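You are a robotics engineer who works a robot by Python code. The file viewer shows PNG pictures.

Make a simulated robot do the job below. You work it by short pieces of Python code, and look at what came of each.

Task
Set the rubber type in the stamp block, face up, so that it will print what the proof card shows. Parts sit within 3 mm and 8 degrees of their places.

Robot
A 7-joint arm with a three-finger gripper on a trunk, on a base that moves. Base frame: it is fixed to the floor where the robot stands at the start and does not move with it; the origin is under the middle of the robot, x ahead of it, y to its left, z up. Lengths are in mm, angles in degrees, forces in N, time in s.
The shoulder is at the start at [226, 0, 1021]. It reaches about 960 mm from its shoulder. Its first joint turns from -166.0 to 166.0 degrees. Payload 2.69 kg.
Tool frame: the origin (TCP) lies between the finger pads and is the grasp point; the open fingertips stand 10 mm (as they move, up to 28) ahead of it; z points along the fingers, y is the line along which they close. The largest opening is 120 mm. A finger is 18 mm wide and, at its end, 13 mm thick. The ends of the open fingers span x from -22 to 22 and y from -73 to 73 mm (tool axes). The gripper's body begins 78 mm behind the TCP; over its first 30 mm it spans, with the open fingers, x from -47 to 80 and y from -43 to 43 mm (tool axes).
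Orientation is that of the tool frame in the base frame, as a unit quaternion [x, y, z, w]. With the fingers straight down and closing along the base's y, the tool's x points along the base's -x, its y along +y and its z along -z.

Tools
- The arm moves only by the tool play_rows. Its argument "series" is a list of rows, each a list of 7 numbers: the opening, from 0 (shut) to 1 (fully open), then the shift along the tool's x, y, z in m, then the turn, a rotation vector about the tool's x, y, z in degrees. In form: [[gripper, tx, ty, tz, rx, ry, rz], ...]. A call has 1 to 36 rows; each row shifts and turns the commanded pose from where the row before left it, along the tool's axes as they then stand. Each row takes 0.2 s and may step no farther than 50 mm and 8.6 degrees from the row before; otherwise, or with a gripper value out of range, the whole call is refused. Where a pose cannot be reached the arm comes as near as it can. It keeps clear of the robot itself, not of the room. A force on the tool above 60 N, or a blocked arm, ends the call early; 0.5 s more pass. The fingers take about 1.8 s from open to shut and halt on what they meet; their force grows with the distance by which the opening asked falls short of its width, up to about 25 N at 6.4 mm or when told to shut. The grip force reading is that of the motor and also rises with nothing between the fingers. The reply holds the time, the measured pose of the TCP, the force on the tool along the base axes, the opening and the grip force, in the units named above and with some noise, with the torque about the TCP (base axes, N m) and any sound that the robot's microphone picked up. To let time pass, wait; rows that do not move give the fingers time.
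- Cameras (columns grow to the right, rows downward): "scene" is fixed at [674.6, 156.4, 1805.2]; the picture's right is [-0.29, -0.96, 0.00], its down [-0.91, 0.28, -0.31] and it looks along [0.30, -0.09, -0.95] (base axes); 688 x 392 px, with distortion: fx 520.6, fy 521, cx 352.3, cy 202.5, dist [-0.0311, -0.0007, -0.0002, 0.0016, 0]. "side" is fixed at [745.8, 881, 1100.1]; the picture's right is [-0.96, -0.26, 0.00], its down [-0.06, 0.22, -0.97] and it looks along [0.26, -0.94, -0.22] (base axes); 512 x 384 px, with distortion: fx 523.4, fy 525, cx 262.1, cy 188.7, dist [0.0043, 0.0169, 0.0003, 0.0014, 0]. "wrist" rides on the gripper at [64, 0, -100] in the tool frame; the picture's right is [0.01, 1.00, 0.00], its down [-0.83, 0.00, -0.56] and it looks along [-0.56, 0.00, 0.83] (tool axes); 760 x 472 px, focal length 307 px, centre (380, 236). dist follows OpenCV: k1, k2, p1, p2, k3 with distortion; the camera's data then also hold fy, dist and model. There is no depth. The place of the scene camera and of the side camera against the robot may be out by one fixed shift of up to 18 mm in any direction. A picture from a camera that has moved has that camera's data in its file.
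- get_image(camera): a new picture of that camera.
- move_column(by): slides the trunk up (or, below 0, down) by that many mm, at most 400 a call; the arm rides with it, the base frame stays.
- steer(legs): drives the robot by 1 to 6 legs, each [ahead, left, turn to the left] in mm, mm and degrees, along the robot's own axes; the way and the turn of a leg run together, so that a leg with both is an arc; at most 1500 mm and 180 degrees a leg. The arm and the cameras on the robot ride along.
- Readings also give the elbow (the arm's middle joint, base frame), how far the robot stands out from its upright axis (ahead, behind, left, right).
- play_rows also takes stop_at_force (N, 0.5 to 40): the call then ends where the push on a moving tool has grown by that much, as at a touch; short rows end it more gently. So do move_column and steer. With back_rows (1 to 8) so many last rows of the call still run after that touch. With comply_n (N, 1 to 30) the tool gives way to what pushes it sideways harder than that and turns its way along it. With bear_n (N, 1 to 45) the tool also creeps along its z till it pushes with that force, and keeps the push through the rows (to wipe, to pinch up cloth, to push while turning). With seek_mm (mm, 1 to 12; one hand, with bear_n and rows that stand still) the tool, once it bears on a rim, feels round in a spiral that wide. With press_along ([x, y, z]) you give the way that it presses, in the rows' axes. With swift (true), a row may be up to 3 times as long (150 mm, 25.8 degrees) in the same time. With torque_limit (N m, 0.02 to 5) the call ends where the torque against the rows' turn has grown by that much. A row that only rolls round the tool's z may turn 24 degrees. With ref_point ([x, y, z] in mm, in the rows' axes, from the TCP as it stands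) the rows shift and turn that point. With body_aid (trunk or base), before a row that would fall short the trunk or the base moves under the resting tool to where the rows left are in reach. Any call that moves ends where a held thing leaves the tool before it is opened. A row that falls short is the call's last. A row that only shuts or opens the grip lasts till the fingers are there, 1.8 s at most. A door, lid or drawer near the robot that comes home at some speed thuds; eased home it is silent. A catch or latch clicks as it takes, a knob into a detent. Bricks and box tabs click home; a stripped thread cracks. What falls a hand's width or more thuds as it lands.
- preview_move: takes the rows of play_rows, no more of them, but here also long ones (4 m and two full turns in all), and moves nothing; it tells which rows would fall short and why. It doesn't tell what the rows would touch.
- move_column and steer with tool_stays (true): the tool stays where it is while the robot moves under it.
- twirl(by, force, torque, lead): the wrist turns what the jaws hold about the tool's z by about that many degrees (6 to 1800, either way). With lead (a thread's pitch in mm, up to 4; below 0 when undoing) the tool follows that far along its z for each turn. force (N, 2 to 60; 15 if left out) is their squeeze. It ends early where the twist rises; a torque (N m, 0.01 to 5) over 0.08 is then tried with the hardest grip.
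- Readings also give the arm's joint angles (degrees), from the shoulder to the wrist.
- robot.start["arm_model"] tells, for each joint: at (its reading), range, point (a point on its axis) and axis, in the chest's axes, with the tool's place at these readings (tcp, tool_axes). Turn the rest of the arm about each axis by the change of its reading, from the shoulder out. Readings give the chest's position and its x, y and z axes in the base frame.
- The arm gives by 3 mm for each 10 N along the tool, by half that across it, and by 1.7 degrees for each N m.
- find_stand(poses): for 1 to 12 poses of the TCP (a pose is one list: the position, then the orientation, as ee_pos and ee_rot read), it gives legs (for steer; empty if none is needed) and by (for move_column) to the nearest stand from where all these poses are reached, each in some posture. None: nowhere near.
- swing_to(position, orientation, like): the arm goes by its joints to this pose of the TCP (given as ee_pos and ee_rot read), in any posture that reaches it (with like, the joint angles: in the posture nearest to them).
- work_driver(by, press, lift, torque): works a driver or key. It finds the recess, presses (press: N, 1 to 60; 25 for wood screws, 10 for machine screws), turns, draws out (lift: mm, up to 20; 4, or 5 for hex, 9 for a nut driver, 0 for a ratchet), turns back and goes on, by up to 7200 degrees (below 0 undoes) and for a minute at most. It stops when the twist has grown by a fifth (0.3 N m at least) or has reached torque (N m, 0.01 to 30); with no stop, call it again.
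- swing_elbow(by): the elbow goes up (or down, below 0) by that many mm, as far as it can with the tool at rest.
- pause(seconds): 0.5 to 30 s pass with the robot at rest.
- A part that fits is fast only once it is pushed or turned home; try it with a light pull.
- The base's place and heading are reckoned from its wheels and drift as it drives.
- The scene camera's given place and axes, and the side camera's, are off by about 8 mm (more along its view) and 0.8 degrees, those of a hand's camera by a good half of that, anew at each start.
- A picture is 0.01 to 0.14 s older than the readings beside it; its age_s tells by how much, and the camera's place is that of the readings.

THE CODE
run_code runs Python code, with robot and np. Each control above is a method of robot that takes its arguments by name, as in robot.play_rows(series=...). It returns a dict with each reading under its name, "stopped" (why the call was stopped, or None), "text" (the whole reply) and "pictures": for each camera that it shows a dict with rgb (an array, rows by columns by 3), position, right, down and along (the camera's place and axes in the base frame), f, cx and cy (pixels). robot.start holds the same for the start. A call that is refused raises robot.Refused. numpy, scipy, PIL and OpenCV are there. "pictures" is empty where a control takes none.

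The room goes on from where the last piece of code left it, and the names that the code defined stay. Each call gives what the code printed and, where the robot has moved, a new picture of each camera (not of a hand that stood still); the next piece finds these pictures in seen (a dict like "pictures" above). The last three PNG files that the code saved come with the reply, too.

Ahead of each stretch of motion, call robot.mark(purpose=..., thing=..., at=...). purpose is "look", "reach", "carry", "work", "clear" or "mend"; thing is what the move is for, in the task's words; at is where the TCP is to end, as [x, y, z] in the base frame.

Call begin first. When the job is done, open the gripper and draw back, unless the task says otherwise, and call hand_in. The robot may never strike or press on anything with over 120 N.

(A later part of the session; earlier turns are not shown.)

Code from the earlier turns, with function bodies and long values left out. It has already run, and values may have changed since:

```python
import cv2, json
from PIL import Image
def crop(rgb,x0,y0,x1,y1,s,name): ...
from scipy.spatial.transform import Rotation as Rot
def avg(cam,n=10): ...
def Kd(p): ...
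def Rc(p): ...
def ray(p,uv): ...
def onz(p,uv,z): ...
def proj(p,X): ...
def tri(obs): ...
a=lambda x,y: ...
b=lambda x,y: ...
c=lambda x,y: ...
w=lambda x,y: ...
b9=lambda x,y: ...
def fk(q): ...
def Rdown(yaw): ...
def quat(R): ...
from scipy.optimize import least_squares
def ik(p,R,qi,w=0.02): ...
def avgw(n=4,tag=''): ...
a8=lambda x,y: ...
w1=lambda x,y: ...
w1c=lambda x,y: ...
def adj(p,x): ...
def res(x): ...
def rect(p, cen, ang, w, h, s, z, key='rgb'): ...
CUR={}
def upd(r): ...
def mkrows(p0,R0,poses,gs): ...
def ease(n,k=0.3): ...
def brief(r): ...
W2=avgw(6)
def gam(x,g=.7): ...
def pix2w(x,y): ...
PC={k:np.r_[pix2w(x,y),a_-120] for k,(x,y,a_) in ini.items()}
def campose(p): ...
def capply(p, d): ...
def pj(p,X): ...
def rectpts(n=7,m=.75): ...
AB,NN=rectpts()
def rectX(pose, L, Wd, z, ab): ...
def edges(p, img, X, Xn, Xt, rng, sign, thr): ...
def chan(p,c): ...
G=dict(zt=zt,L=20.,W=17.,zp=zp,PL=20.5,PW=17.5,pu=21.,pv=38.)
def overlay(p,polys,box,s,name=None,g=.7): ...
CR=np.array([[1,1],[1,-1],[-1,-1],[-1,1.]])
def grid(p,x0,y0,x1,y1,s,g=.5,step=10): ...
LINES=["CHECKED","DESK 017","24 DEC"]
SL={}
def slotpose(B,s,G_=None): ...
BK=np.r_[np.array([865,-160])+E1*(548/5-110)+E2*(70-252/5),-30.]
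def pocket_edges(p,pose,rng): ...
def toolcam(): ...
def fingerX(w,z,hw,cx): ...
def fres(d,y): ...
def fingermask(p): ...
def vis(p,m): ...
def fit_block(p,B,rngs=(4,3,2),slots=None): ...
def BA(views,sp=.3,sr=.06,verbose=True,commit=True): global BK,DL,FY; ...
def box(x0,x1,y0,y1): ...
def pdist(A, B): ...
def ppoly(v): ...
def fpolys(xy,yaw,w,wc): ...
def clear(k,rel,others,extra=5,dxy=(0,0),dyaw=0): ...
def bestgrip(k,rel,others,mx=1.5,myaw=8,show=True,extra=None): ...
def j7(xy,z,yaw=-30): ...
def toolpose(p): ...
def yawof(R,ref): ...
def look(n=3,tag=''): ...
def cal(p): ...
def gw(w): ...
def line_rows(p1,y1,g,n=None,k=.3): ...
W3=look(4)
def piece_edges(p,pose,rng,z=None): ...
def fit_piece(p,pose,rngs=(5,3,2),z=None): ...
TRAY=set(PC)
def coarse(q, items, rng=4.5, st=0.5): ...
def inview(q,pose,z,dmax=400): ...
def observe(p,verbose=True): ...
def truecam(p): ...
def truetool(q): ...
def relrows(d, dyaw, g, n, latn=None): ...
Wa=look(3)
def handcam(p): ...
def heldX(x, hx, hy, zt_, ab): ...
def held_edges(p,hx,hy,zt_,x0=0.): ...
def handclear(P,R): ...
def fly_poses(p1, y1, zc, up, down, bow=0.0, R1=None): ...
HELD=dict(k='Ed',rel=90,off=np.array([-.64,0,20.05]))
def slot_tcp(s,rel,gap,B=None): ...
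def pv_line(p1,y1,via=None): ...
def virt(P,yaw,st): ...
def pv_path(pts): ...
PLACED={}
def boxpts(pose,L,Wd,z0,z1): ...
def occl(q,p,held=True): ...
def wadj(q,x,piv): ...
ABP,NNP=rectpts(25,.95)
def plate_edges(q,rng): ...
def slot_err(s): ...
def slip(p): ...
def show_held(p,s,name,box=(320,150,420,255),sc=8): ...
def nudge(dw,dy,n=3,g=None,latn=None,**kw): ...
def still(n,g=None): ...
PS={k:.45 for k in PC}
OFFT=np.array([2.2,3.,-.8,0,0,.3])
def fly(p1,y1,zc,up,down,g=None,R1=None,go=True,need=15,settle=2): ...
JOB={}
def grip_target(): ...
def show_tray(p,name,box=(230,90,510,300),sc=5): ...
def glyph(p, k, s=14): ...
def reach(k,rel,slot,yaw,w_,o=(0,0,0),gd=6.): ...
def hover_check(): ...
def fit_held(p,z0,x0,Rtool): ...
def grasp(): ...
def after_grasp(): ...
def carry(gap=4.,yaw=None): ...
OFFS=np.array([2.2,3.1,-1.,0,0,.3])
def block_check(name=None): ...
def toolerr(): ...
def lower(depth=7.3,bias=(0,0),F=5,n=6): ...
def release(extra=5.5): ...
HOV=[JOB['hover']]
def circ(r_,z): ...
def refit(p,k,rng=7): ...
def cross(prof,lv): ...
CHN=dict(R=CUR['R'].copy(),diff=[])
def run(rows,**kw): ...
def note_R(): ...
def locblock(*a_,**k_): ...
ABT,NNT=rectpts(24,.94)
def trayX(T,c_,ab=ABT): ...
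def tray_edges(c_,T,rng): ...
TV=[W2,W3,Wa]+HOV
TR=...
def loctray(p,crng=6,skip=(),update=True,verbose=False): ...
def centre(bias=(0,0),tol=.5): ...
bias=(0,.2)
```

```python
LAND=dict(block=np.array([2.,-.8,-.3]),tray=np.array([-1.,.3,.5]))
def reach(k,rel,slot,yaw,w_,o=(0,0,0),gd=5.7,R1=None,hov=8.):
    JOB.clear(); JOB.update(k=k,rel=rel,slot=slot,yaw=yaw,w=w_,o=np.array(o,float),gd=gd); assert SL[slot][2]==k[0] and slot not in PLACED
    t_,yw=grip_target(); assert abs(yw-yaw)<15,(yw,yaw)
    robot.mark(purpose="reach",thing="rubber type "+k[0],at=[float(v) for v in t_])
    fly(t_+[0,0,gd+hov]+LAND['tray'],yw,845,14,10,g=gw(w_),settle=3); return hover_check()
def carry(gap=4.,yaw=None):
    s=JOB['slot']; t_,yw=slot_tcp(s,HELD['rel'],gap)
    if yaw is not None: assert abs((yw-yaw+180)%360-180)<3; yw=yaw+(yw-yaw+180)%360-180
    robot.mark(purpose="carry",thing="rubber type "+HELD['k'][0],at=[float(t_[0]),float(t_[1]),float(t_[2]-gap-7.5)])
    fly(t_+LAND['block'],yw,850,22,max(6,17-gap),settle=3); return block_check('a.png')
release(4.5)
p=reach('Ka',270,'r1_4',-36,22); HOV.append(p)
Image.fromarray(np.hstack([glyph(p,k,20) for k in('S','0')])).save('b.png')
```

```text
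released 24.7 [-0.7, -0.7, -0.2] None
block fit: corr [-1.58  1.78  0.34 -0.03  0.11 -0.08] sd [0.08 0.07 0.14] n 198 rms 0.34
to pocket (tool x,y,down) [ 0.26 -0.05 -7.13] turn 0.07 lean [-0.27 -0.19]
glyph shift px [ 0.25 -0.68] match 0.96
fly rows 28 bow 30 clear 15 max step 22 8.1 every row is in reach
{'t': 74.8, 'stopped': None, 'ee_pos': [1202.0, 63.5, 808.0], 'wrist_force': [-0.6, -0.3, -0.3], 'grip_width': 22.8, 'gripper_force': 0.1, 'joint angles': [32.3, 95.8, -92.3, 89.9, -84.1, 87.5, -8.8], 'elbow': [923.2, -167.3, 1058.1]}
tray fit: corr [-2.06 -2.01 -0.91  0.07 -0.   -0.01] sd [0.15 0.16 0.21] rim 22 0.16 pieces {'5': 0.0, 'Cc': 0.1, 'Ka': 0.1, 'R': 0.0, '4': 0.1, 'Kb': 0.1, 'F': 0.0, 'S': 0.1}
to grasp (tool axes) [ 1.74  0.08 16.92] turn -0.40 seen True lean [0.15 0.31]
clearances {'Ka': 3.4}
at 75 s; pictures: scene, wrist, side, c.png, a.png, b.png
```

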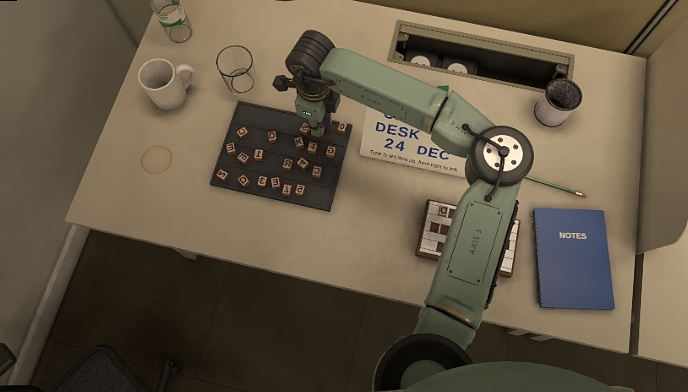

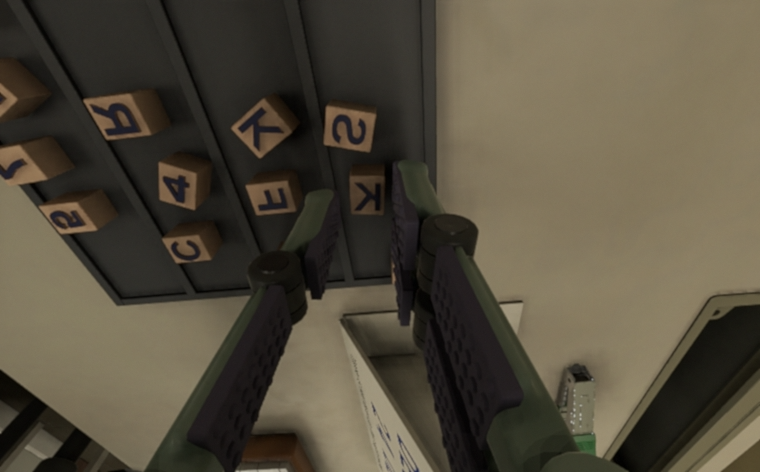

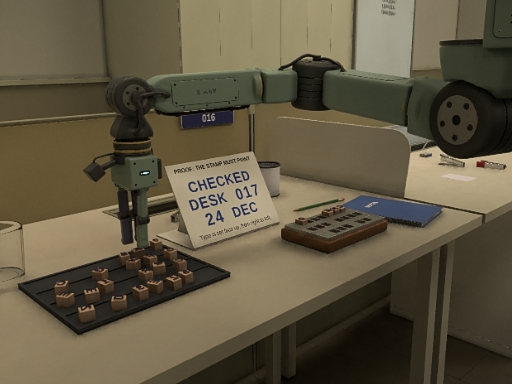

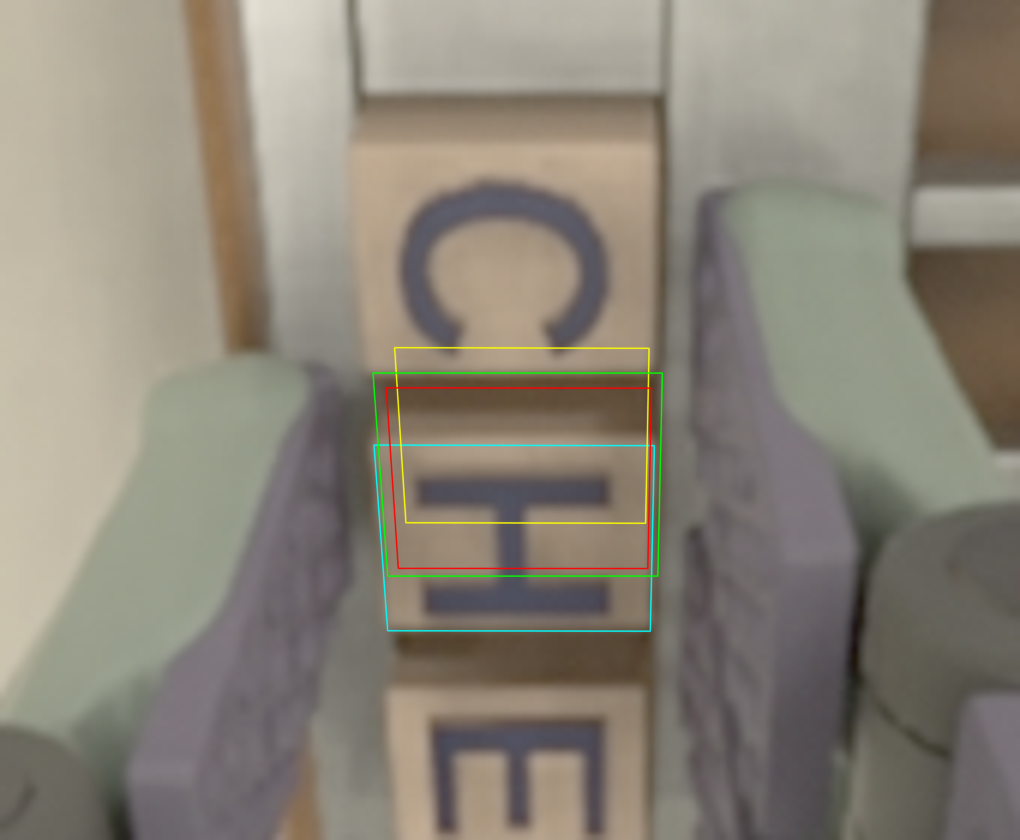

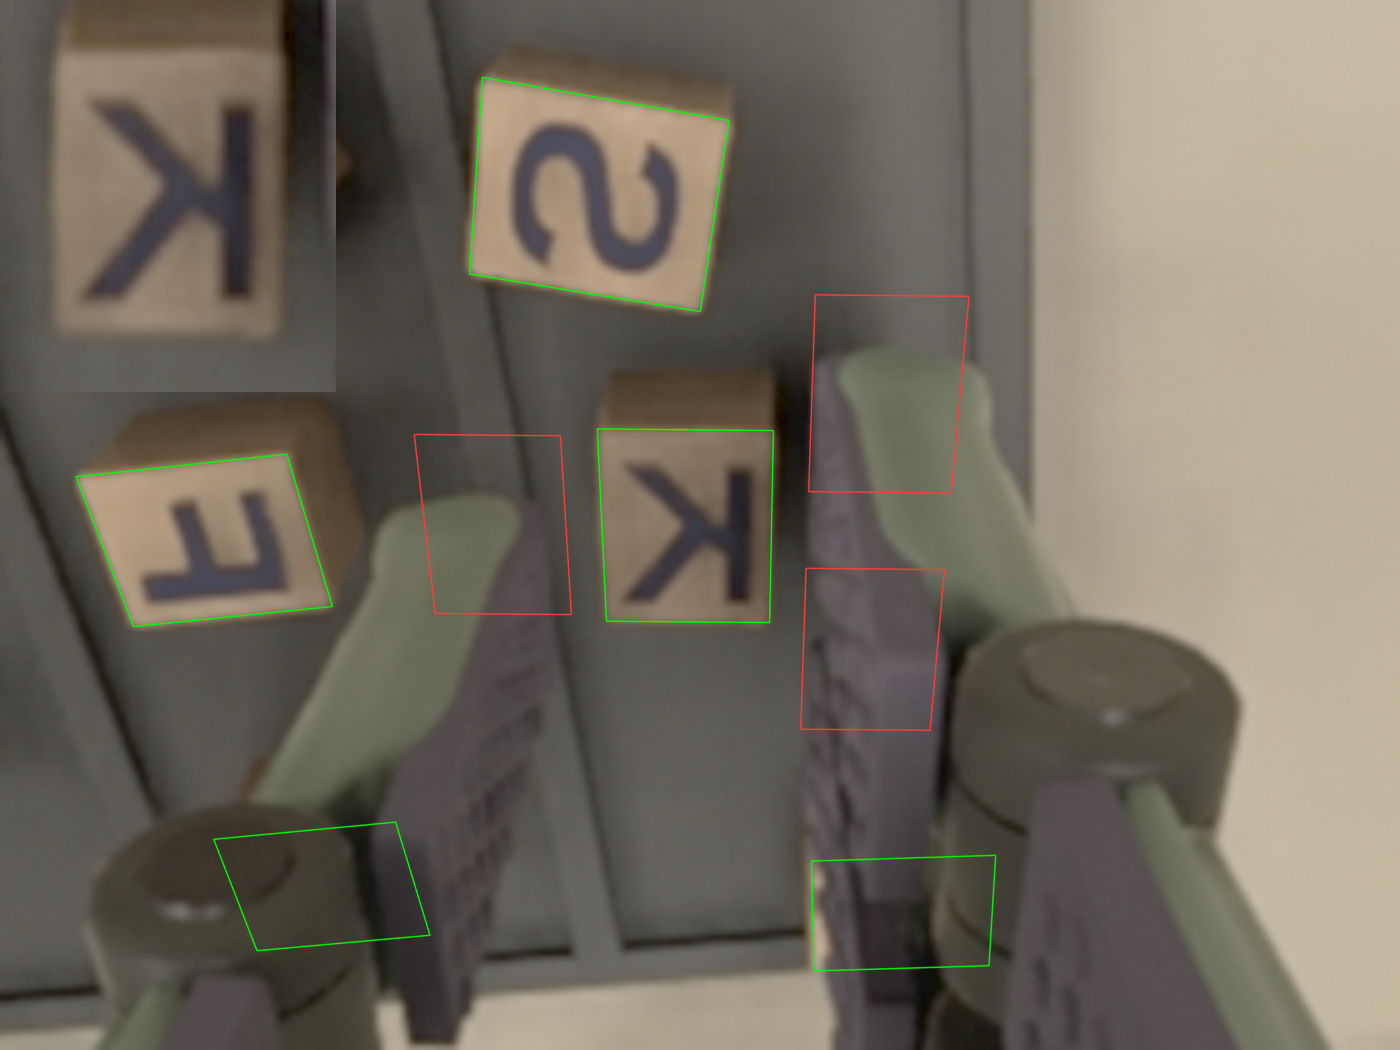

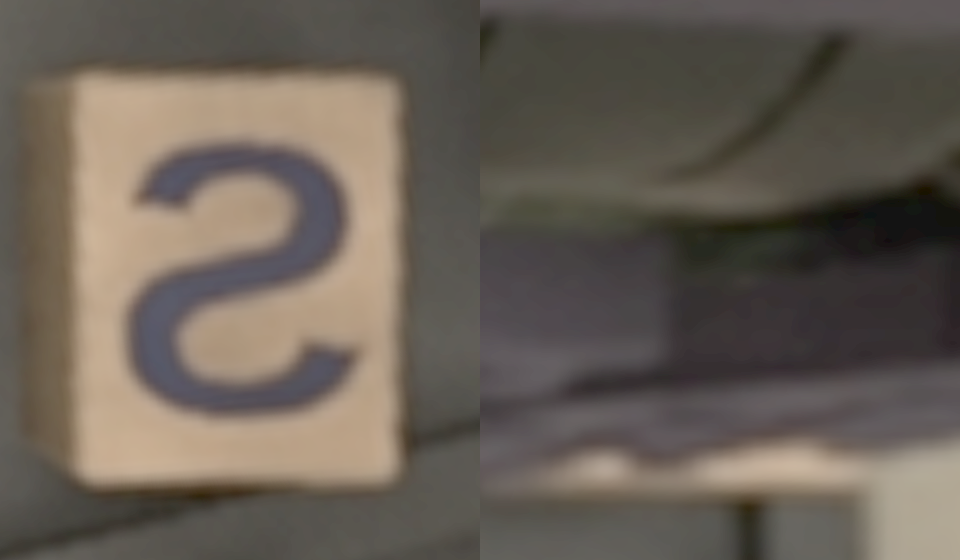

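```python
def setit(bias=(0,0),tol=.45,depth=7.1,extra=None):
    assert np.abs(JOB['slip']).max()<.8,'slipped'
    assert centre(bias,tol),'not centred'
    dep=lower(depth,bias); assert dep>3.5,'shallow %.1f'%dep
    release(extra or (5.5 if HELD['rel']%180 else 4.5))
def centre(bias=(0,0),tol=.5):
    for gap in(1.4,1.1,1.1,1.1):
        e=toolerr(); e[:2]+=bias
        if e[2]<3.2 and np.abs(e[:2]).max()<tol and abs(JOB['dy'])<.8: return True
        dy=JOB['dy'] if abs(JOB['dy'])>.3 else 0.; mv=np.r_[e[:2]*np.where(np.abs(e[:2])>1.5,.9,.8),e[2]-min(gap,max(e[2],1.0))]
        n=2 if mv[2]<5 else 3
        r=run(relrows(CUR['R'].T@Rdown(CUR['yaw'])@mv,dy,CUR['g'],n,2)+still(2)); CUR['yaw_cmd']+=dy; assert not r['stopped']
        print('asked',mv); block_check()
    e=toolerr(); e[:2]+=bias; return np.abs(e[:2]).max()<tol+.15
grasp(); carry(yaw=-120); setit((-.2,0))
```

```text
{'t': 76.8, 'stopped': None, 'ee_pos': [1203.1, 67.5, 793.0], 'wrist_force': [-0.7, -0.9, -0.4], 'grip_width': 16.2, 'gripper_force': 5.3, 'joint angles': [31.8, 94.6, -93.6, 89.6, -85.2, 86.2, -8.2], 'elbow': [929.2, -167.2, 1047.1]}
tray fit: corr [-0.57 -2.09 -0.26  0.02  0.02  0.01] sd [0.14 0.14 0.18] rim 23 0.10 pieces {'5': 0.0, 'Cc': 0.0, 'R': 0.1, '4': 0.0, 'Kb': 0.0, 'F': 0.0, 'S': 0.0}
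held x,turn [-0.86 -0.01] expected x -1.03 z 21.68 tilt -0.35 edge resid [(0.05, 9), (0.07, 9), (0.12, 9)]
piece was at [-1.03  0.24 21.68]
fly rows 17 bow 15 clear 20 max step 37 8.2 every row is in reach
{'t': 80.9, 'stopped': None, 'ee_pos': [921.0, -167.8, 820.3], 'wrist_force': [-0.2, -0.5, -0.3], 'grip_width': 16.2, 'gripper_force': 4.9, 'joint angles': [93.4, 100.0, -88.3, 131.6, -81.3, 84.5, 56.2], 'elbow': [584.0, -290.9, 1084.8]}
block fit: corr [-1.72 -0.69 -0.21  0.03 -0.28 -0.12] sd [0.09 0.14 0.11] n 147 rms 0.16
to pocket (tool x,y,down) [ 0.76 -0.03  1.93] turn 0.08 lean [0.4  0.12]
glyph shift px [ 0.01 -0.14] match 0.93
asked [ 0.45 -0.03  0.53]
block fit: corr [-2.84 -0.15  0.43  0.04 -0.15 -0.08] sd [0.09 0.14 0.12] n 149 rms 0.19
to pocket (tool x,y,down) [-0.27  0.11  1.9 ] turn 0.11 lean [0.33 0.12]
glyph shift px [ 0.   -0.17] match 0.92
asked [-0.38  0.09  0.8 ]
block fit: corr [-1.87  0.08  0.52  0.15 -0.1  -0.13] sd [0.09 0.14 0.12] n 149 rms 0.21
to pocket (tool x,y,down) [0.3  0.02 1.25] turn 0.11 lean [0.29 0.17]
glyph shift px [ 0.   -0.15] match 0.93
{'t': 84.5, 'stopped': None, 'ee_pos': [922.3, -167.0, 811.7], 'wrist_force': [-1.2, -2.6, 2.2], 'grip_width': 16.2, 'gripper_force': 5.2, 'joint angles': [93.1, 99.7, -89.6, 131.8, -82.7, 83.9, 56.7], 'elbow': [585.7, -293.3, 1082.9]}
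block fit: corr [-0.96 -0.01  0.1   0.28  0.02 -0.06] sd [0.08 0.17 0.18] n 128 rms 0.26
to pocket (tool x,y,down) [ 0.74  0.25 -6.57] turn 0.13 lean [ 0.07 -0.05]
glyph shift px [ 0.09 -0.22] match 0.92
released 21.9 [0.0, 0.1, 0.2] None
block fit: corr [-0.99 -0.02  0.12  0.21 -0.05 -0.08] sd [0.08 0.16 0.15] n 141 rms 0.23
to pocket (tool x,y,down) [ 0.75  0.54 -6.77] turn 0.11 lean [ 0.12 -0.19]
glyph shift px [ 1.06 -1.52] match 0.94
at 85 s; pictures: scene, wrist, side, a.png, b.png, c.png
```

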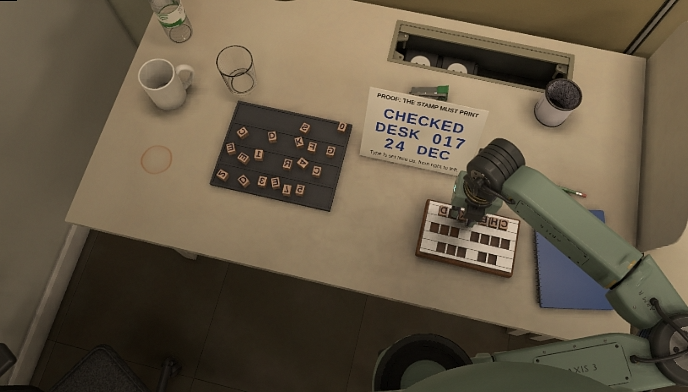

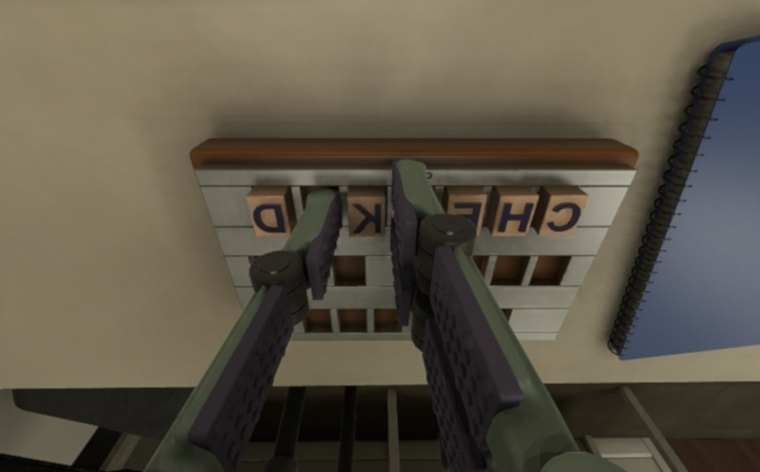

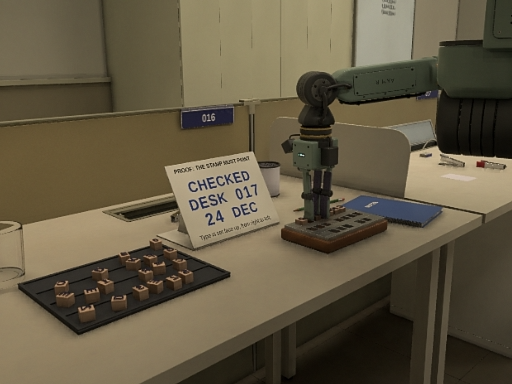

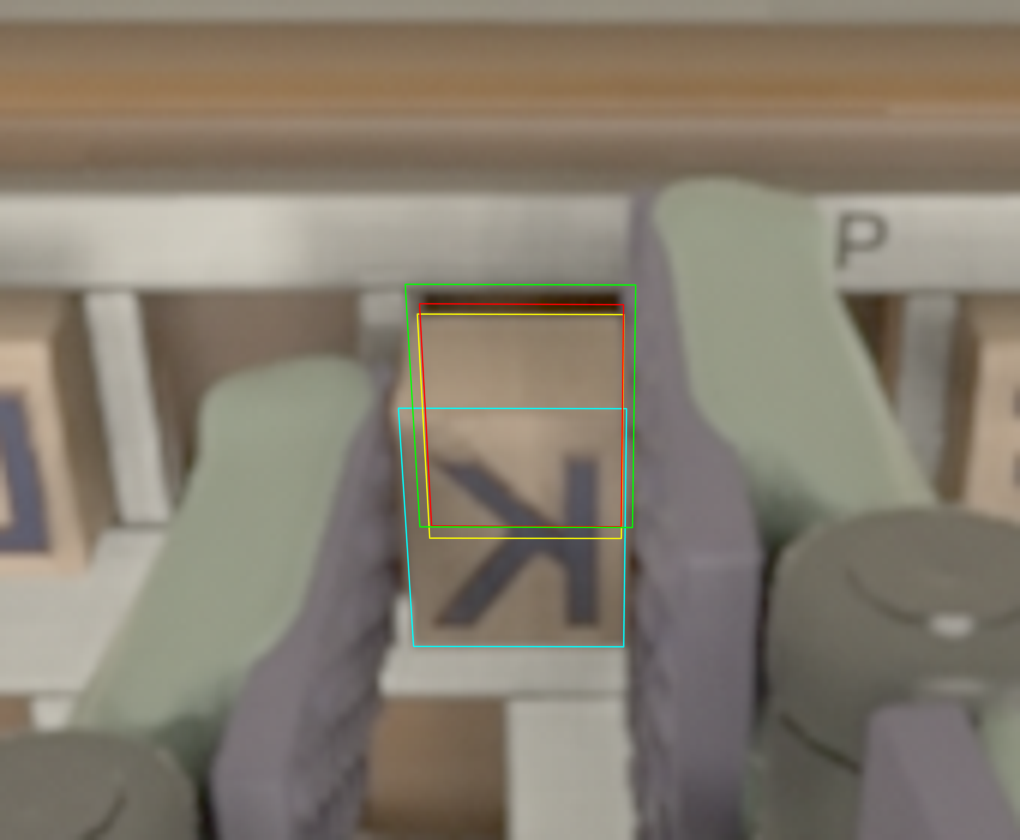

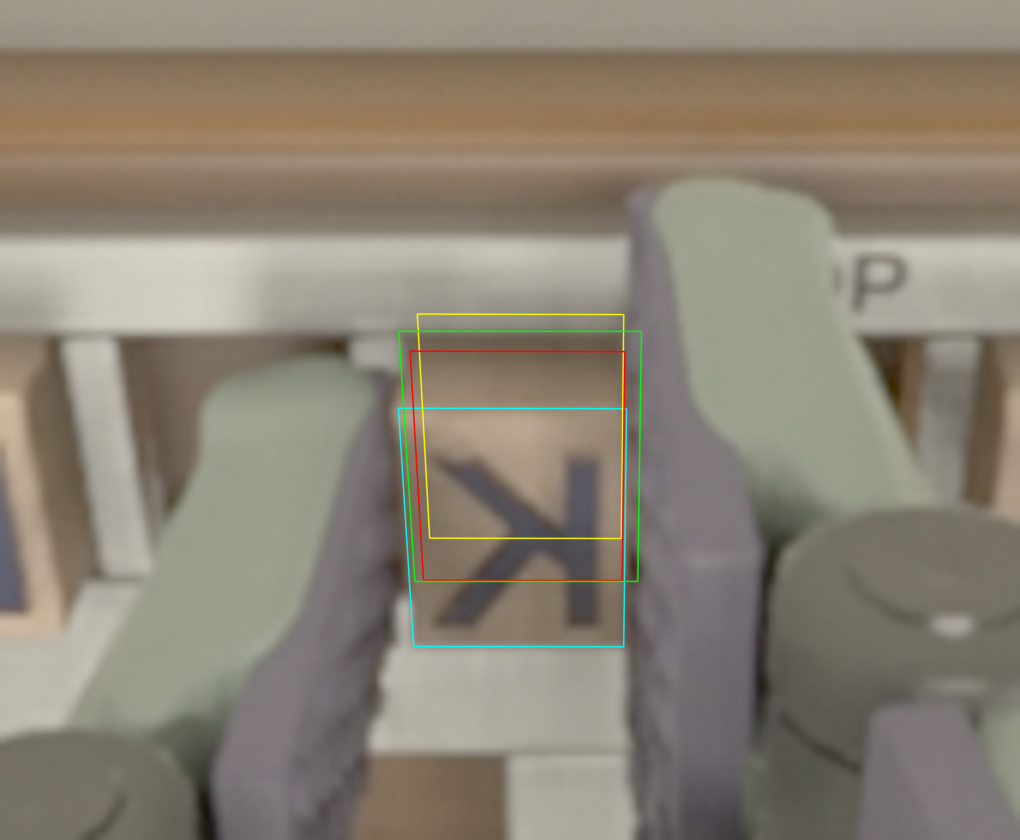

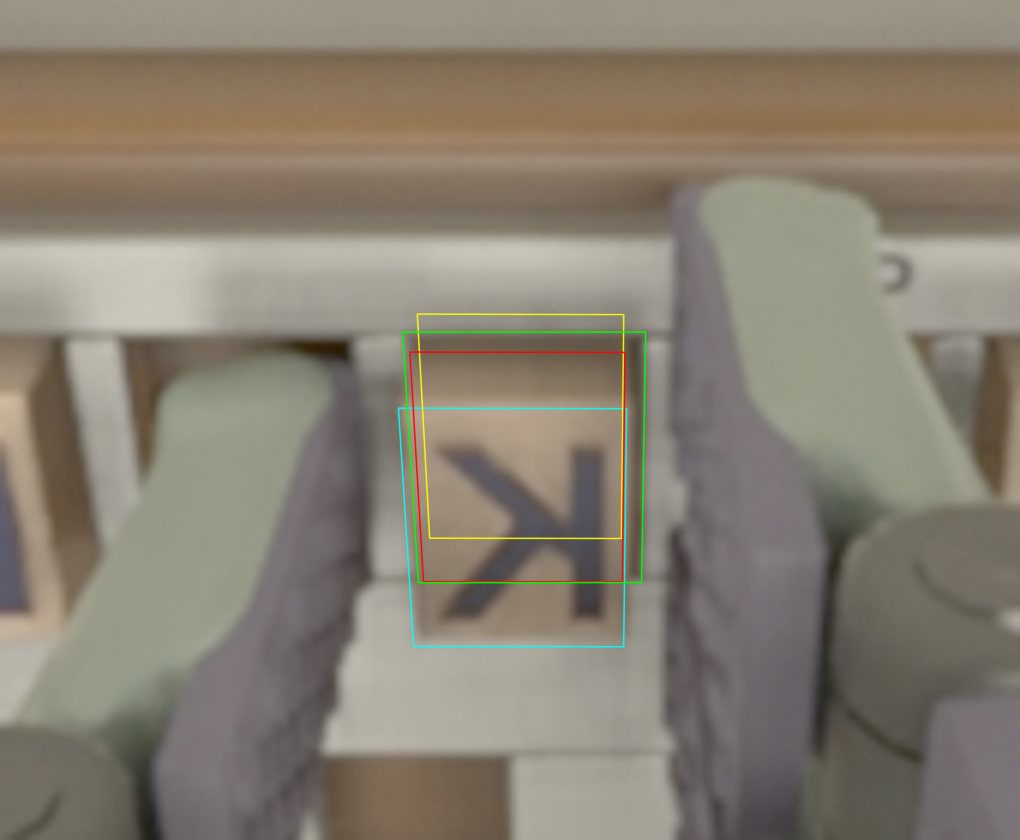

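```python
G['d']=8.
SEAM=[]
for ri,t in enumerate(LINES):
    n_=len(t); spans=[(-G['QW']/2+2,-n_/2*21-1),(n_/2*21+1,G['QW']/2-2)]+[((i-(n_-1)/2)*21-7,(i-(n_-1)/2)*21+7) for i,ch in enumerate(t) if ch==' ']
    for b0,b1 in spans:
        for b_ in np.linspace(b0,b1,max(2,int((b1-b0)/4))):
            for sg in(-1,1): SEAM.append(((1-ri)*G['pv'],sg,b_))
SEAM=np.array(SEAM); G['sh']=10.55
def seamX(da=0,db=0): return rectX(BK,2,2,G['zp'],np.c_[SEAM[:,0]+SEAM[:,1]*G['sh']+da,SEAM[:,2]+db])
def seam_edges(c_,rng):
    X=seamX(); good=(X-c_['position'])@c_['along']>30; im=chan(c_,2)
    m1,n,o1,i1,u1,f1=edges(c_,im,X,seamX(1,0),seamX(0,1),rng+1,-1,3); m2,n,o2,i2,u2,f2=edges(c_,im,X,seamX(1,0),seamX(0,1),rng+1,1,3)
    m=(m1+m2)/2; return m,n,good&o1&o2&(f2-f1>1)&(f2-f1<3.6)&vis(c_,m)&(np.abs(i1-u2)<.3*u2)
PO={}  # seated offsets (along, across, turn) and their spread
def seatpose(s,o): sp=slotpose(BK,s); th=np.radians(sp[2]); return np.r_[sp[:2]+o[0]*np.array([np.cos(th),np.sin(th)])+o[1]*np.array([-np.sin(th),np.cos(th)]),sp[2]+o[2]]
def seat_edges(c_,s,o,rng):
    L,Wd,z=G['L'],G['W'],G['zp']+G['h']-G['d']; sc_=np.array([2/L,2/Wd]); pose=seatpose(s,o); X=rectX(pose,L,Wd,z,AB); Xn=rectX(pose,L,Wd,z,AB+NN*sc_)
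    m,n,ok,inn,out,off=edges(c_,chan(c_,0),X,Xn,rectX(pose,L,Wd,z,AB+NN[:,::-1]*sc_),rng,-1,3)
    ui=np.clip(np.round(m-2*n).astype(int),0,[759,471]); col=c_['rgbf'][ui[:,1],ui[:,0]]; uo=np.clip(np.round(m+2*n).astype(int),0,[759,471]); co=c_['rgbf'][uo[:,1],uo[:,0]]
    u=np.clip(np.round(m).astype(int),0,[759,471])
    return m,n,ok&(inn>1.18*out)&(col[:,0]>1.3*col[:,2])&(co[:,0]>1.3*co[:,2])&(c_['hm'][u[:,1],u[:,0]]==0)
def handmask(p):
    sv=dict(PLACED); PLACED.clear(); m=occl(None,p,True); PLACED.update(sv); return m
def locblock(p,crng=5.5,held=True,use=(1,1,1,1),show=None,update=True,quiet=False):
    q=wadj(cal(p),OFFS,np.r_[BK[:2],800.]); P0=truetool(q)[0]; [chan(q,i) for i in range(3)]
    q['fm']=occl(q,p,held); q['hm']=handmask(p); zs=G['zp']+G['h']-G['d']
    free=[s for s in SL if s not in PLACED and (np.r_[slotpose(BK,s)[:2],G['zp']]-q['position'])@q['along']>40] if use[0] else []
    seat=[s for s in PLACED if inview(q,slotpose(BK,s),zs,230)] if use[3] else []
    if 'true' in p and not update: x=np.r_[truetool(p['true'])[0]-P0+[.4,-.4,.3],0,0,0]
    else:
        its=[(slotpose(BK,s),G['PL'],G['PW'],G['zp'],1,1) for s in free]+[(BK,G['QL'],G['QW'],G['zp'],2,-1)]*3
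        x=np.r_[-coarse(q,its,crng),0,0,0,0]
    est={s:PO.get(s,(np.zeros(3),.4))[0].copy() for s in seat}; rb=lambda e:np.sign(e)*np.sqrt(2*(np.sqrt(1+e*e)-1))
    for it,rng in enumerate((5,3,2.2,2)):
        c_=wadj(q,x,P0); c_['fm']=occl(c_,p,held); ob={}; so={}
        for s in free:
            m,n,ok=pocket_edges(c_,slotpose(BK,s),rng); ok&=vis(c_,m)
            if ok.sum()>=4: ob[s]=(m,n,ok)
        for s in (seat if it else []):
            m,n,ok=seat_edges(c_,s,est[s],min(rng,2.5))
            if ok.sum()>=5: so[s]=(m,n,ok)
        pe=plate_edges(c_,rng); se=seam_edges(c_,min(rng,3)); kk=list(so)
        def parts(y):
            c2=wadj(q,y[:6],P0); E=lambda X,o:np.sum((pj(c2,X[o[2]])-o[0][o[2]])*o[1][o[2]],1)
            return [np.concatenate([np.zeros(0)]+[E(rectX(slotpose(BK,s),G['PL'],G['PW'],G['zp'],AB),o)-G['bias'] for s,o in ob.items()]),
                    E(rectX(BK,G['QL'],G['QW'],G['zp'],ABP),pe)+G['bias'] if use[1] else np.zeros(0), E(seamX(),se) if use[2] else np.zeros(0),
                    np.concatenate([np.zeros(0)]+[E(rectX(seatpose(s,y[6+3*i:9+3*i]),G['L'],G['W'],zs,AB),so[s])+.6*G['bias'] for i,s in enumerate(kk)])]
        def f(y):
            pr=[(y[6+3*i:9+3*i]-PO.get(s,(np.zeros(3),.4))[0])/PO.get(s,(0,.4))[1]/[1,1,3] for i,s in enumerate(kk)]
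            return np.concatenate([.7*rb(np.concatenate(parts(y))/.4),y[:2]/5,[y[2]/1.],y[3:5]/.15,[y[5]/.3]]+pr)
        s_=least_squares(f,np.concatenate([x]+[est[s] for s in kk])); x=s_.x[:6]
        for i,s in enumerate(kk): est[s]=s_.x[6+3*i:9+3*i]
    c_=wadj(q,x,P0); c_['fm']=occl(c_,p,held); sd=np.sqrt(np.diag(np.linalg.inv(s_.jac.T@s_.jac))); P,R=truetool(c_); pa=parts(s_.x)
    if not quiet: print('block fit: corr',x[:3],'sd',sd[:3],'pockets/plate/seams/set',[(len(o),round(float(np.sqrt(np.mean(o**2))),2)) if len(o) else 0 for o in pa])
    p['seat']={s:est[s] for s in kk}
    if update:
        p['true']=c_; CUR['p'],CUR['R']=P,R; CUR['yaw']=yawof(R,CUR['yaw_cmd']); note_R()
    if show:
        pol=[(rectX(slotpose(BK,s),G['PL'],G['PW'],G['zp'],CR),(0,255,0)) for s in free]+[(rectX(BK,G['QL'],G['QW'],G['zp'],CR),(255,255,0))]+[(rectX(seatpose(s,est[s]),20,16,zs,CR),(0,255,255)) for s in kk]
        overlay(c_,pol,show[0],show[1],show[2],.6)
    return c_,P,R
import time
p=JOB['rel_view']; P_=truetool(p['true'])[0]
for use in((1,1,1,1),(0,1,1,1),(0,1,1,0),(1,0,0,0)):
    t0=time.time(); c_,P,R=locblock(p,use=use,update=False,show=((170,120,660,360),3,'a.png') if use==(1,1,1,1) else None); print(use,P-P_,p['seat'],round(time.time()-t0,1))
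print(np.array(CHN['diff']))
```

```text
block fit: corr [-0.92  0.09 -0.07] sd [0.07 0.13 0.14] pockets/plate/seams/set [(103, 0.22), (35, 0.3), (18, 0.26), (63, 0.18)]
(1, 1, 1, 1) [ 0.07  0.1  -0.19] {'r1_2': array([ 0.04, -0.14, -0.13]), 'r1_0': array([-0.01, -0.88,  0.6 ]), 'r1_6': array([-0.38,  0.39,  0.52]), 'r1_1': array([-0.23, -0.87,  0.46]), 'r1_4': array([-0.72,  0.35,  0.15])} 0.8
block fit: corr [-0.75  0.27  0.04] sd [0.11 0.18 0.15] pockets/plate/seams/set [0, (35, 0.26), (18, 0.24), (64, 0.19)]
(0, 1, 1, 1) [ 0.24  0.29 -0.09] {'r1_2': array([ 0.07, -0.03, -0.05]), 'r1_0': array([ 0.  , -0.8 ,  0.59]), 'r1_6': array([-0.34,  0.59,  0.61]), 'r1_1': array([-0.21, -0.76,  0.46]), 'r1_4': array([-0.69,  0.53,  0.16])} 0.2
block fit: corr [-0.73  0.3   0.17] sd [0.13 0.25 0.15] pockets/plate/seams/set [0, (35, 0.23), (18, 0.25), 0]
(0, 1, 1, 0) [0.26 0.32 0.04] {} 0.0
block fit: corr [-1.22  0.3  -0.17] sd [0.13 0.2  0.2 ] pockets/plate/seams/set [(103, 0.18), 0, 0, 0]
(1, 0, 0, 0) [-0.23  0.32 -0.3 ] {} 0.1
[[ 0.    0.    0.  ]
 [ 0.05  0.01 -0.02]
 [ 0.05 -0.01 -0.01]
 [ 0.03 -0.03  0.01]
 [ 0.07 -0.02 -0.01]
 [ 0.14  0.18  0.15]
 [ 0.11  0.17  0.05]
 [ 0.15  0.15 -0.02]
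 [ 0.04  0.44 -0.14]
 [ 0.08  0.37 -0.13]
 [ 0.09  0.33 -0.15]
 [-0.05  0.42 -0.09]
 [-0.05  0.42 -0.08]
 [ 0.26  0.27  0.26]
 [ 0.31  0.31  0.18]
 [ 0.42 -0.09  0.09]
 [ 0.42 -0.02  0.07]
 [ 0.47  0.02  0.06]
 [ 0.25  0.24  0.05]
 [ 0.12  0.19  0.07]]
at 85 s; pictures: a.png
```

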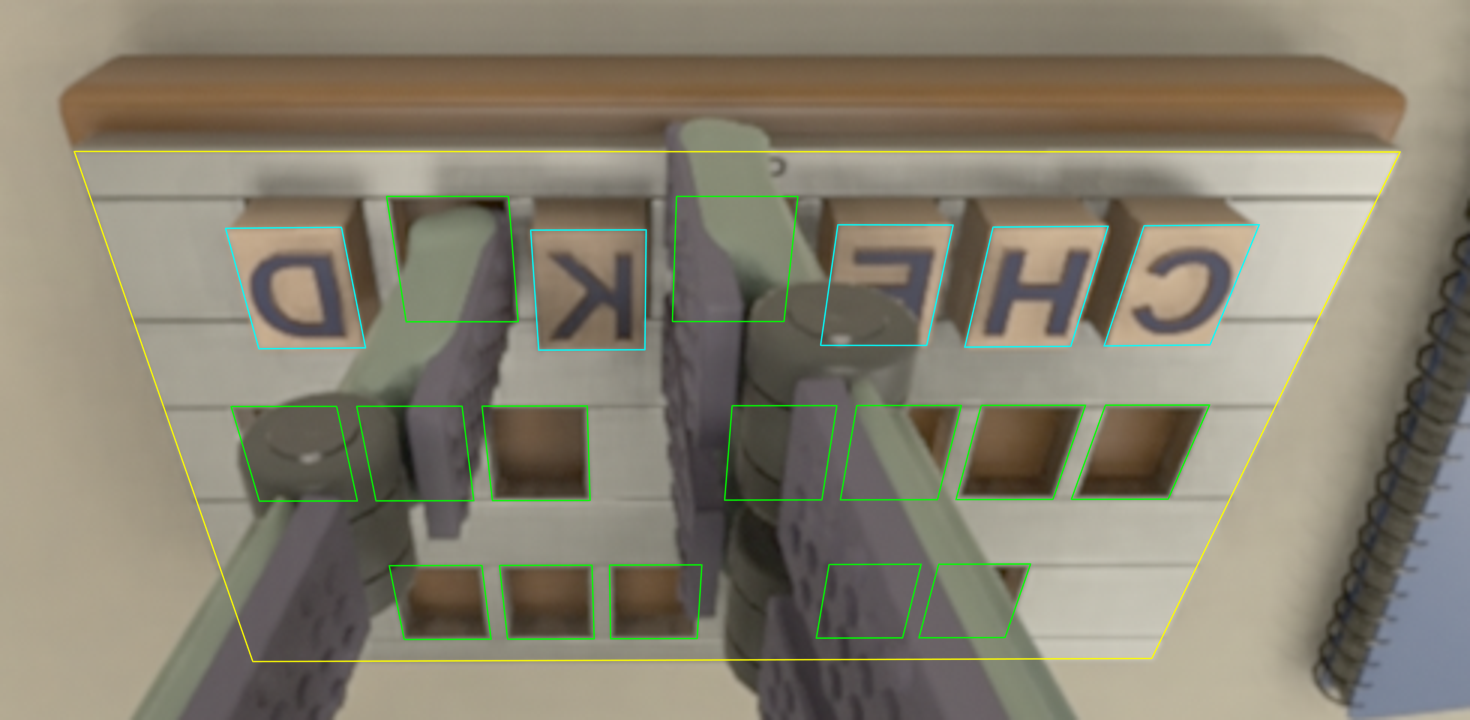

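```python
G['d']=7.3
_fly1=fly
def fly(*a_,**k_):
    CUR['R']=Rot.from_rotvec(np.radians(np.mean(CHN['diff'][-60:],0))).as_matrix()@CHN['R']; CUR['yaw']=yawof(CUR['R'],CUR['yaw_cmd'])
    return _fly1(*a_,**k_)
LAND['block']=np.array([2.,-.8,0]); LAND['tray']=np.array([-.5,.5,0])
locblock(JOB['rel_view'],update=False); print(JOB['rel_view']['seat'])
p=reach('Ca',0,'r1_3',-68,26,gd=5.2); HOV.append(p)
```

```text
block fit: corr [-0.95  0.06 -0.01] sd [0.07 0.13 0.14] pockets/plate/seams/set [(103, 0.21), (34, 0.28), (18, 0.28), (63, 0.16)]
{'r1_2': array([ 0.33,  0.03, -0.02]), 'r1_0': array([ 0.27, -0.52,  0.6 ]), 'r1_6': array([-0.08,  0.18,  0.43]), 'r1_1': array([ 0.06, -0.58,  0.45]), 'r1_4': array([-0.43,  0.32,  0.15])}
fly rows 20 bow 0 clear 49 max step 41 4.2 every row is in reach
{'t': 89.9, 'stopped': None, 'ee_pos': [1247.2, 230.8, 805.7], 'wrist_force': [-0.4, -0.1, -0.2], 'grip_width': 26.8, 'gripper_force': 0.2, 'joint angles': [7.1, 96.4, -95.8, 70.6, -82.0, 86.8, 28.6], 'elbow': [993.6, -27.8, 1058.0]}
tray fit: corr [-0.   -0.93  0.66  0.07  0.01 -0.08] sd [0.17 0.19 0.22] rim 27 0.11 pieces {'Ec': 0.1, '1': 0.1, '3': 0.1, 'Ca': 0.1}
to grasp (tool axes) [-0.76 -0.71 12.96] turn -0.40 seen True lean [-0.05  0.02]
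clearances {'Ea': 4.1, 'Ca': 3.4}
at 90 s; pictures: scene, wrist, side, a.png
```

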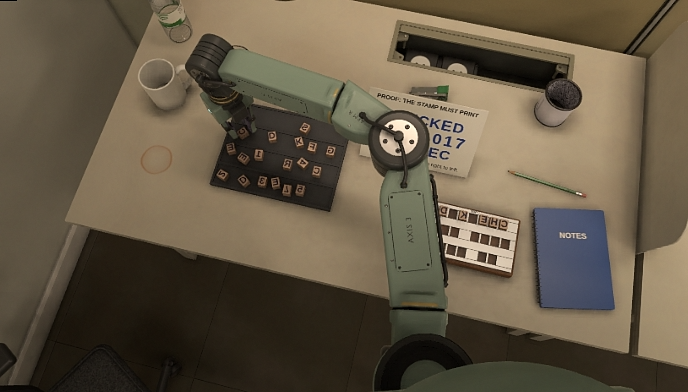

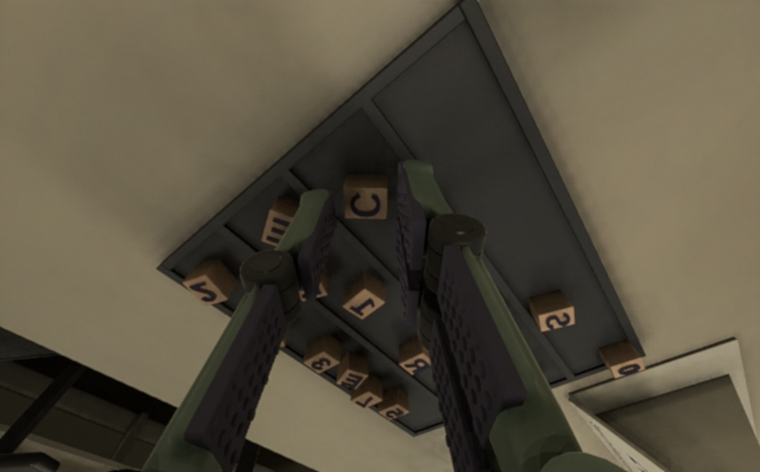

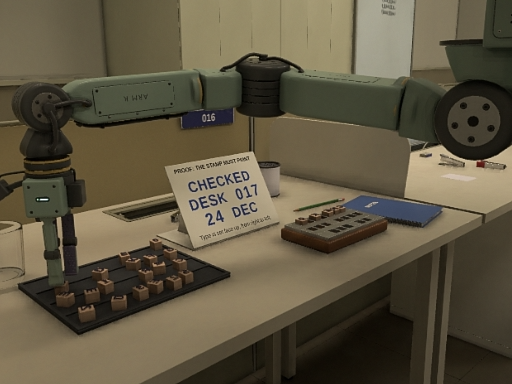

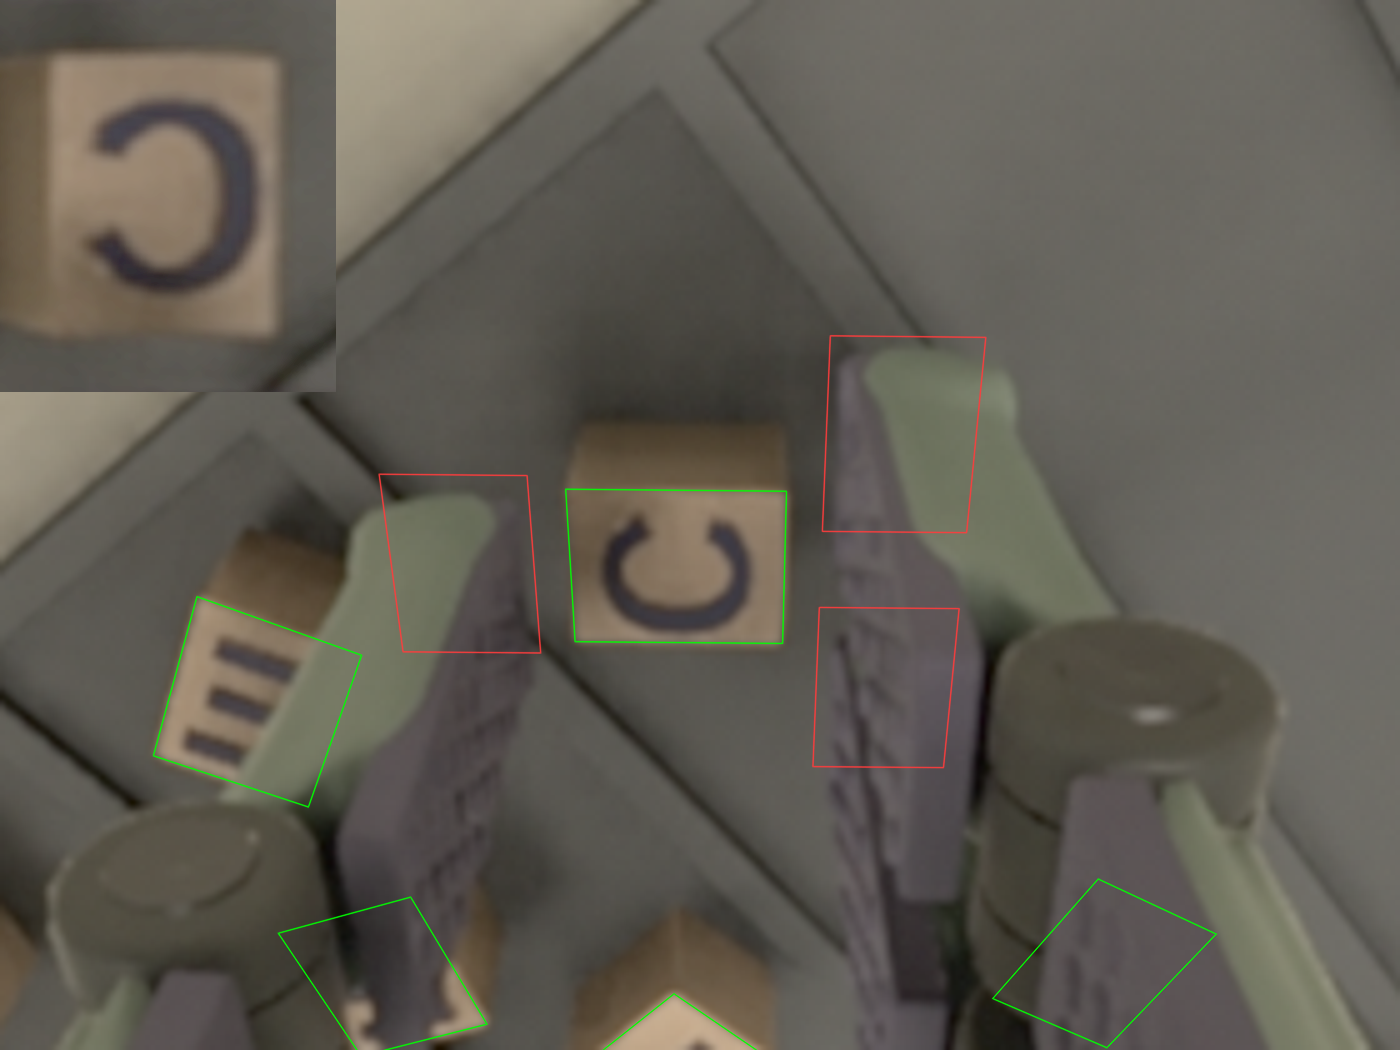

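```python
DRIFT=np.array([.7,.4,0])
def grasp():
    k=JOB['k']; t_,yw=grip_target(); P,R=CUR['p'],CUR['R']; wc=16 if JOB['rel']%180 else 20; dy=yw-CUR['yaw']
    assert k in JOB['hover']['obs'],'not seen'
    rows=relrows(R.T@(t_-DRIFT-P),dy,CUR['g'],5,2)+still(1); rows+=still(2,gw(wc-2.5))
    r=run(rows,stop_at_force=6); CUR['yaw_cmd']+=dy; print(brief(r)); assert not r['stopped'],r['stopped']
    after_grasp(); print('descent error (base)',CUR['p']-t_+DRIFT)
grasp(); carry(gap=10,yaw=-30); setit((0,.25),.42,6.8)
```

```text
{'t': 91.9, 'stopped': None, 'ee_pos': [1245.7, 230.9, 793.5], 'wrist_force': [-0.2, 0.0, -0.3], 'grip_width': 20.0, 'gripper_force': 4.1, 'joint angles': [7.3, 95.5, -96.5, 71.3, -82.6, 85.8, 29.4], 'elbow': [991.6, -27.3, 1049.9]}
tray fit: corr [ 0.05 -1.38 -0.44  0.03 -0.02 -0.05] sd [0.2  0.24 0.23] rim 26 0.10 pieces {'1': 0.0, '3': 0.1}
held x,turn [1.1  0.72] expected x 1.08 z 22.23 tilt 0.09 edge resid [(-0.18, 8), (-0.15, 9), (-0.28, 9)]
piece was at [ 1.08 -0.43 22.23]
descent error (base) [-0.11 -0.39 -0.07]
fly rows 21 bow 0 clear 44 max step 40 2.9 every row is in reach
{'t': 96.8, 'stopped': None, 'ee_pos': [911.0, -184.7, 829.6], 'wrist_force': [-0.2, -0.4, 0.0], 'grip_width': 20.0, 'gripper_force': 7.0, 'joint angles': [95.7, 93.2, -83.9, 130.7, -83.5, 92.8, -36.4], 'elbow': [565.0, -294.7, 1044.4]}
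block fit: corr [-1.35 -0.69 -0.07] sd [0.09 0.08 0.13] pockets/plate/seams/set [(230, 0.29), (19, 0.29), (20, 0.29), (45, 0.16)]
to pocket (tool x,y,down) [-0.19  0.04 11.27] turn 0.14 lean [-0.15  0.31]
glyph shift px [0. 0.] match 0.98
asked [-0.15  0.23  9.87]
block fit: corr [-0.36 -0.27 -0.34] sd [0.07 0.06 0.12] pockets/plate/seams/set [(230, 0.31), (19, 0.3), (21, 0.31), (45, 0.13)]
to pocket (tool x,y,down) [-0.75 -0.38  0.94] turn 0.14 lean [-0.15  0.33]
glyph shift px [0.   0.02] match 0.98
asked [-0.6  -0.11 -0.06]
block fit: corr [-1.69 -1.54 -0.88] sd [0.07 0.06 0.12] pockets/plate/seams/set [(228, 0.34), (19, 0.33), (19, 0.27), (44, 0.2)]
to pocket (tool x,y,down) [ 0.5   0.47 -0.04] turn 0.11 lean [-0.16  0.31]
glyph shift px [0. 0.] match 0.98
asked [ 0.4   0.58 -1.04]
block fit: corr [-0.78 -1.31  0.44] sd [0.07 0.06 0.12] pockets/plate/seams/set [(229, 0.31), (18, 0.31), (21, 0.31), (41, 0.11)]
to pocket (tool x,y,down) [-0.69 -0.86  0.92] turn 0.12 lean [-0.2   0.31]
glyph shift px [0.   0.01] match 0.98
asked [-0.55 -0.49 -0.08]
block fit: corr [-0.39 -0.95  0.22] sd [0.07 0.06 0.12] pockets/plate/seams/set [(232, 0.31), (18, 0.28), (21, 0.31), (51, 0.2)]
to pocket (tool x,y,down) [ 0.35 -1.13  1.09] turn 0.15 lean [-0.07  0.33]
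glyph shift px [0. 0.] match 0.98
Traceback (most recent call last):
  File "code51", line 8, in <module>
    grasp(); carry(gap=10,yaw=-30); setit((0,.25),.42,6.8)
                                    ~~~~~^^^^^^^^^^^^^^^^^
  File "code48", line 3, in setit
    assert centre(bias,tol),'not centred'
           ~~~~~~^^^^^^^^^^
AssertionError: not centred
at 101 s; pictures: scene, wrist, side, a.png
```

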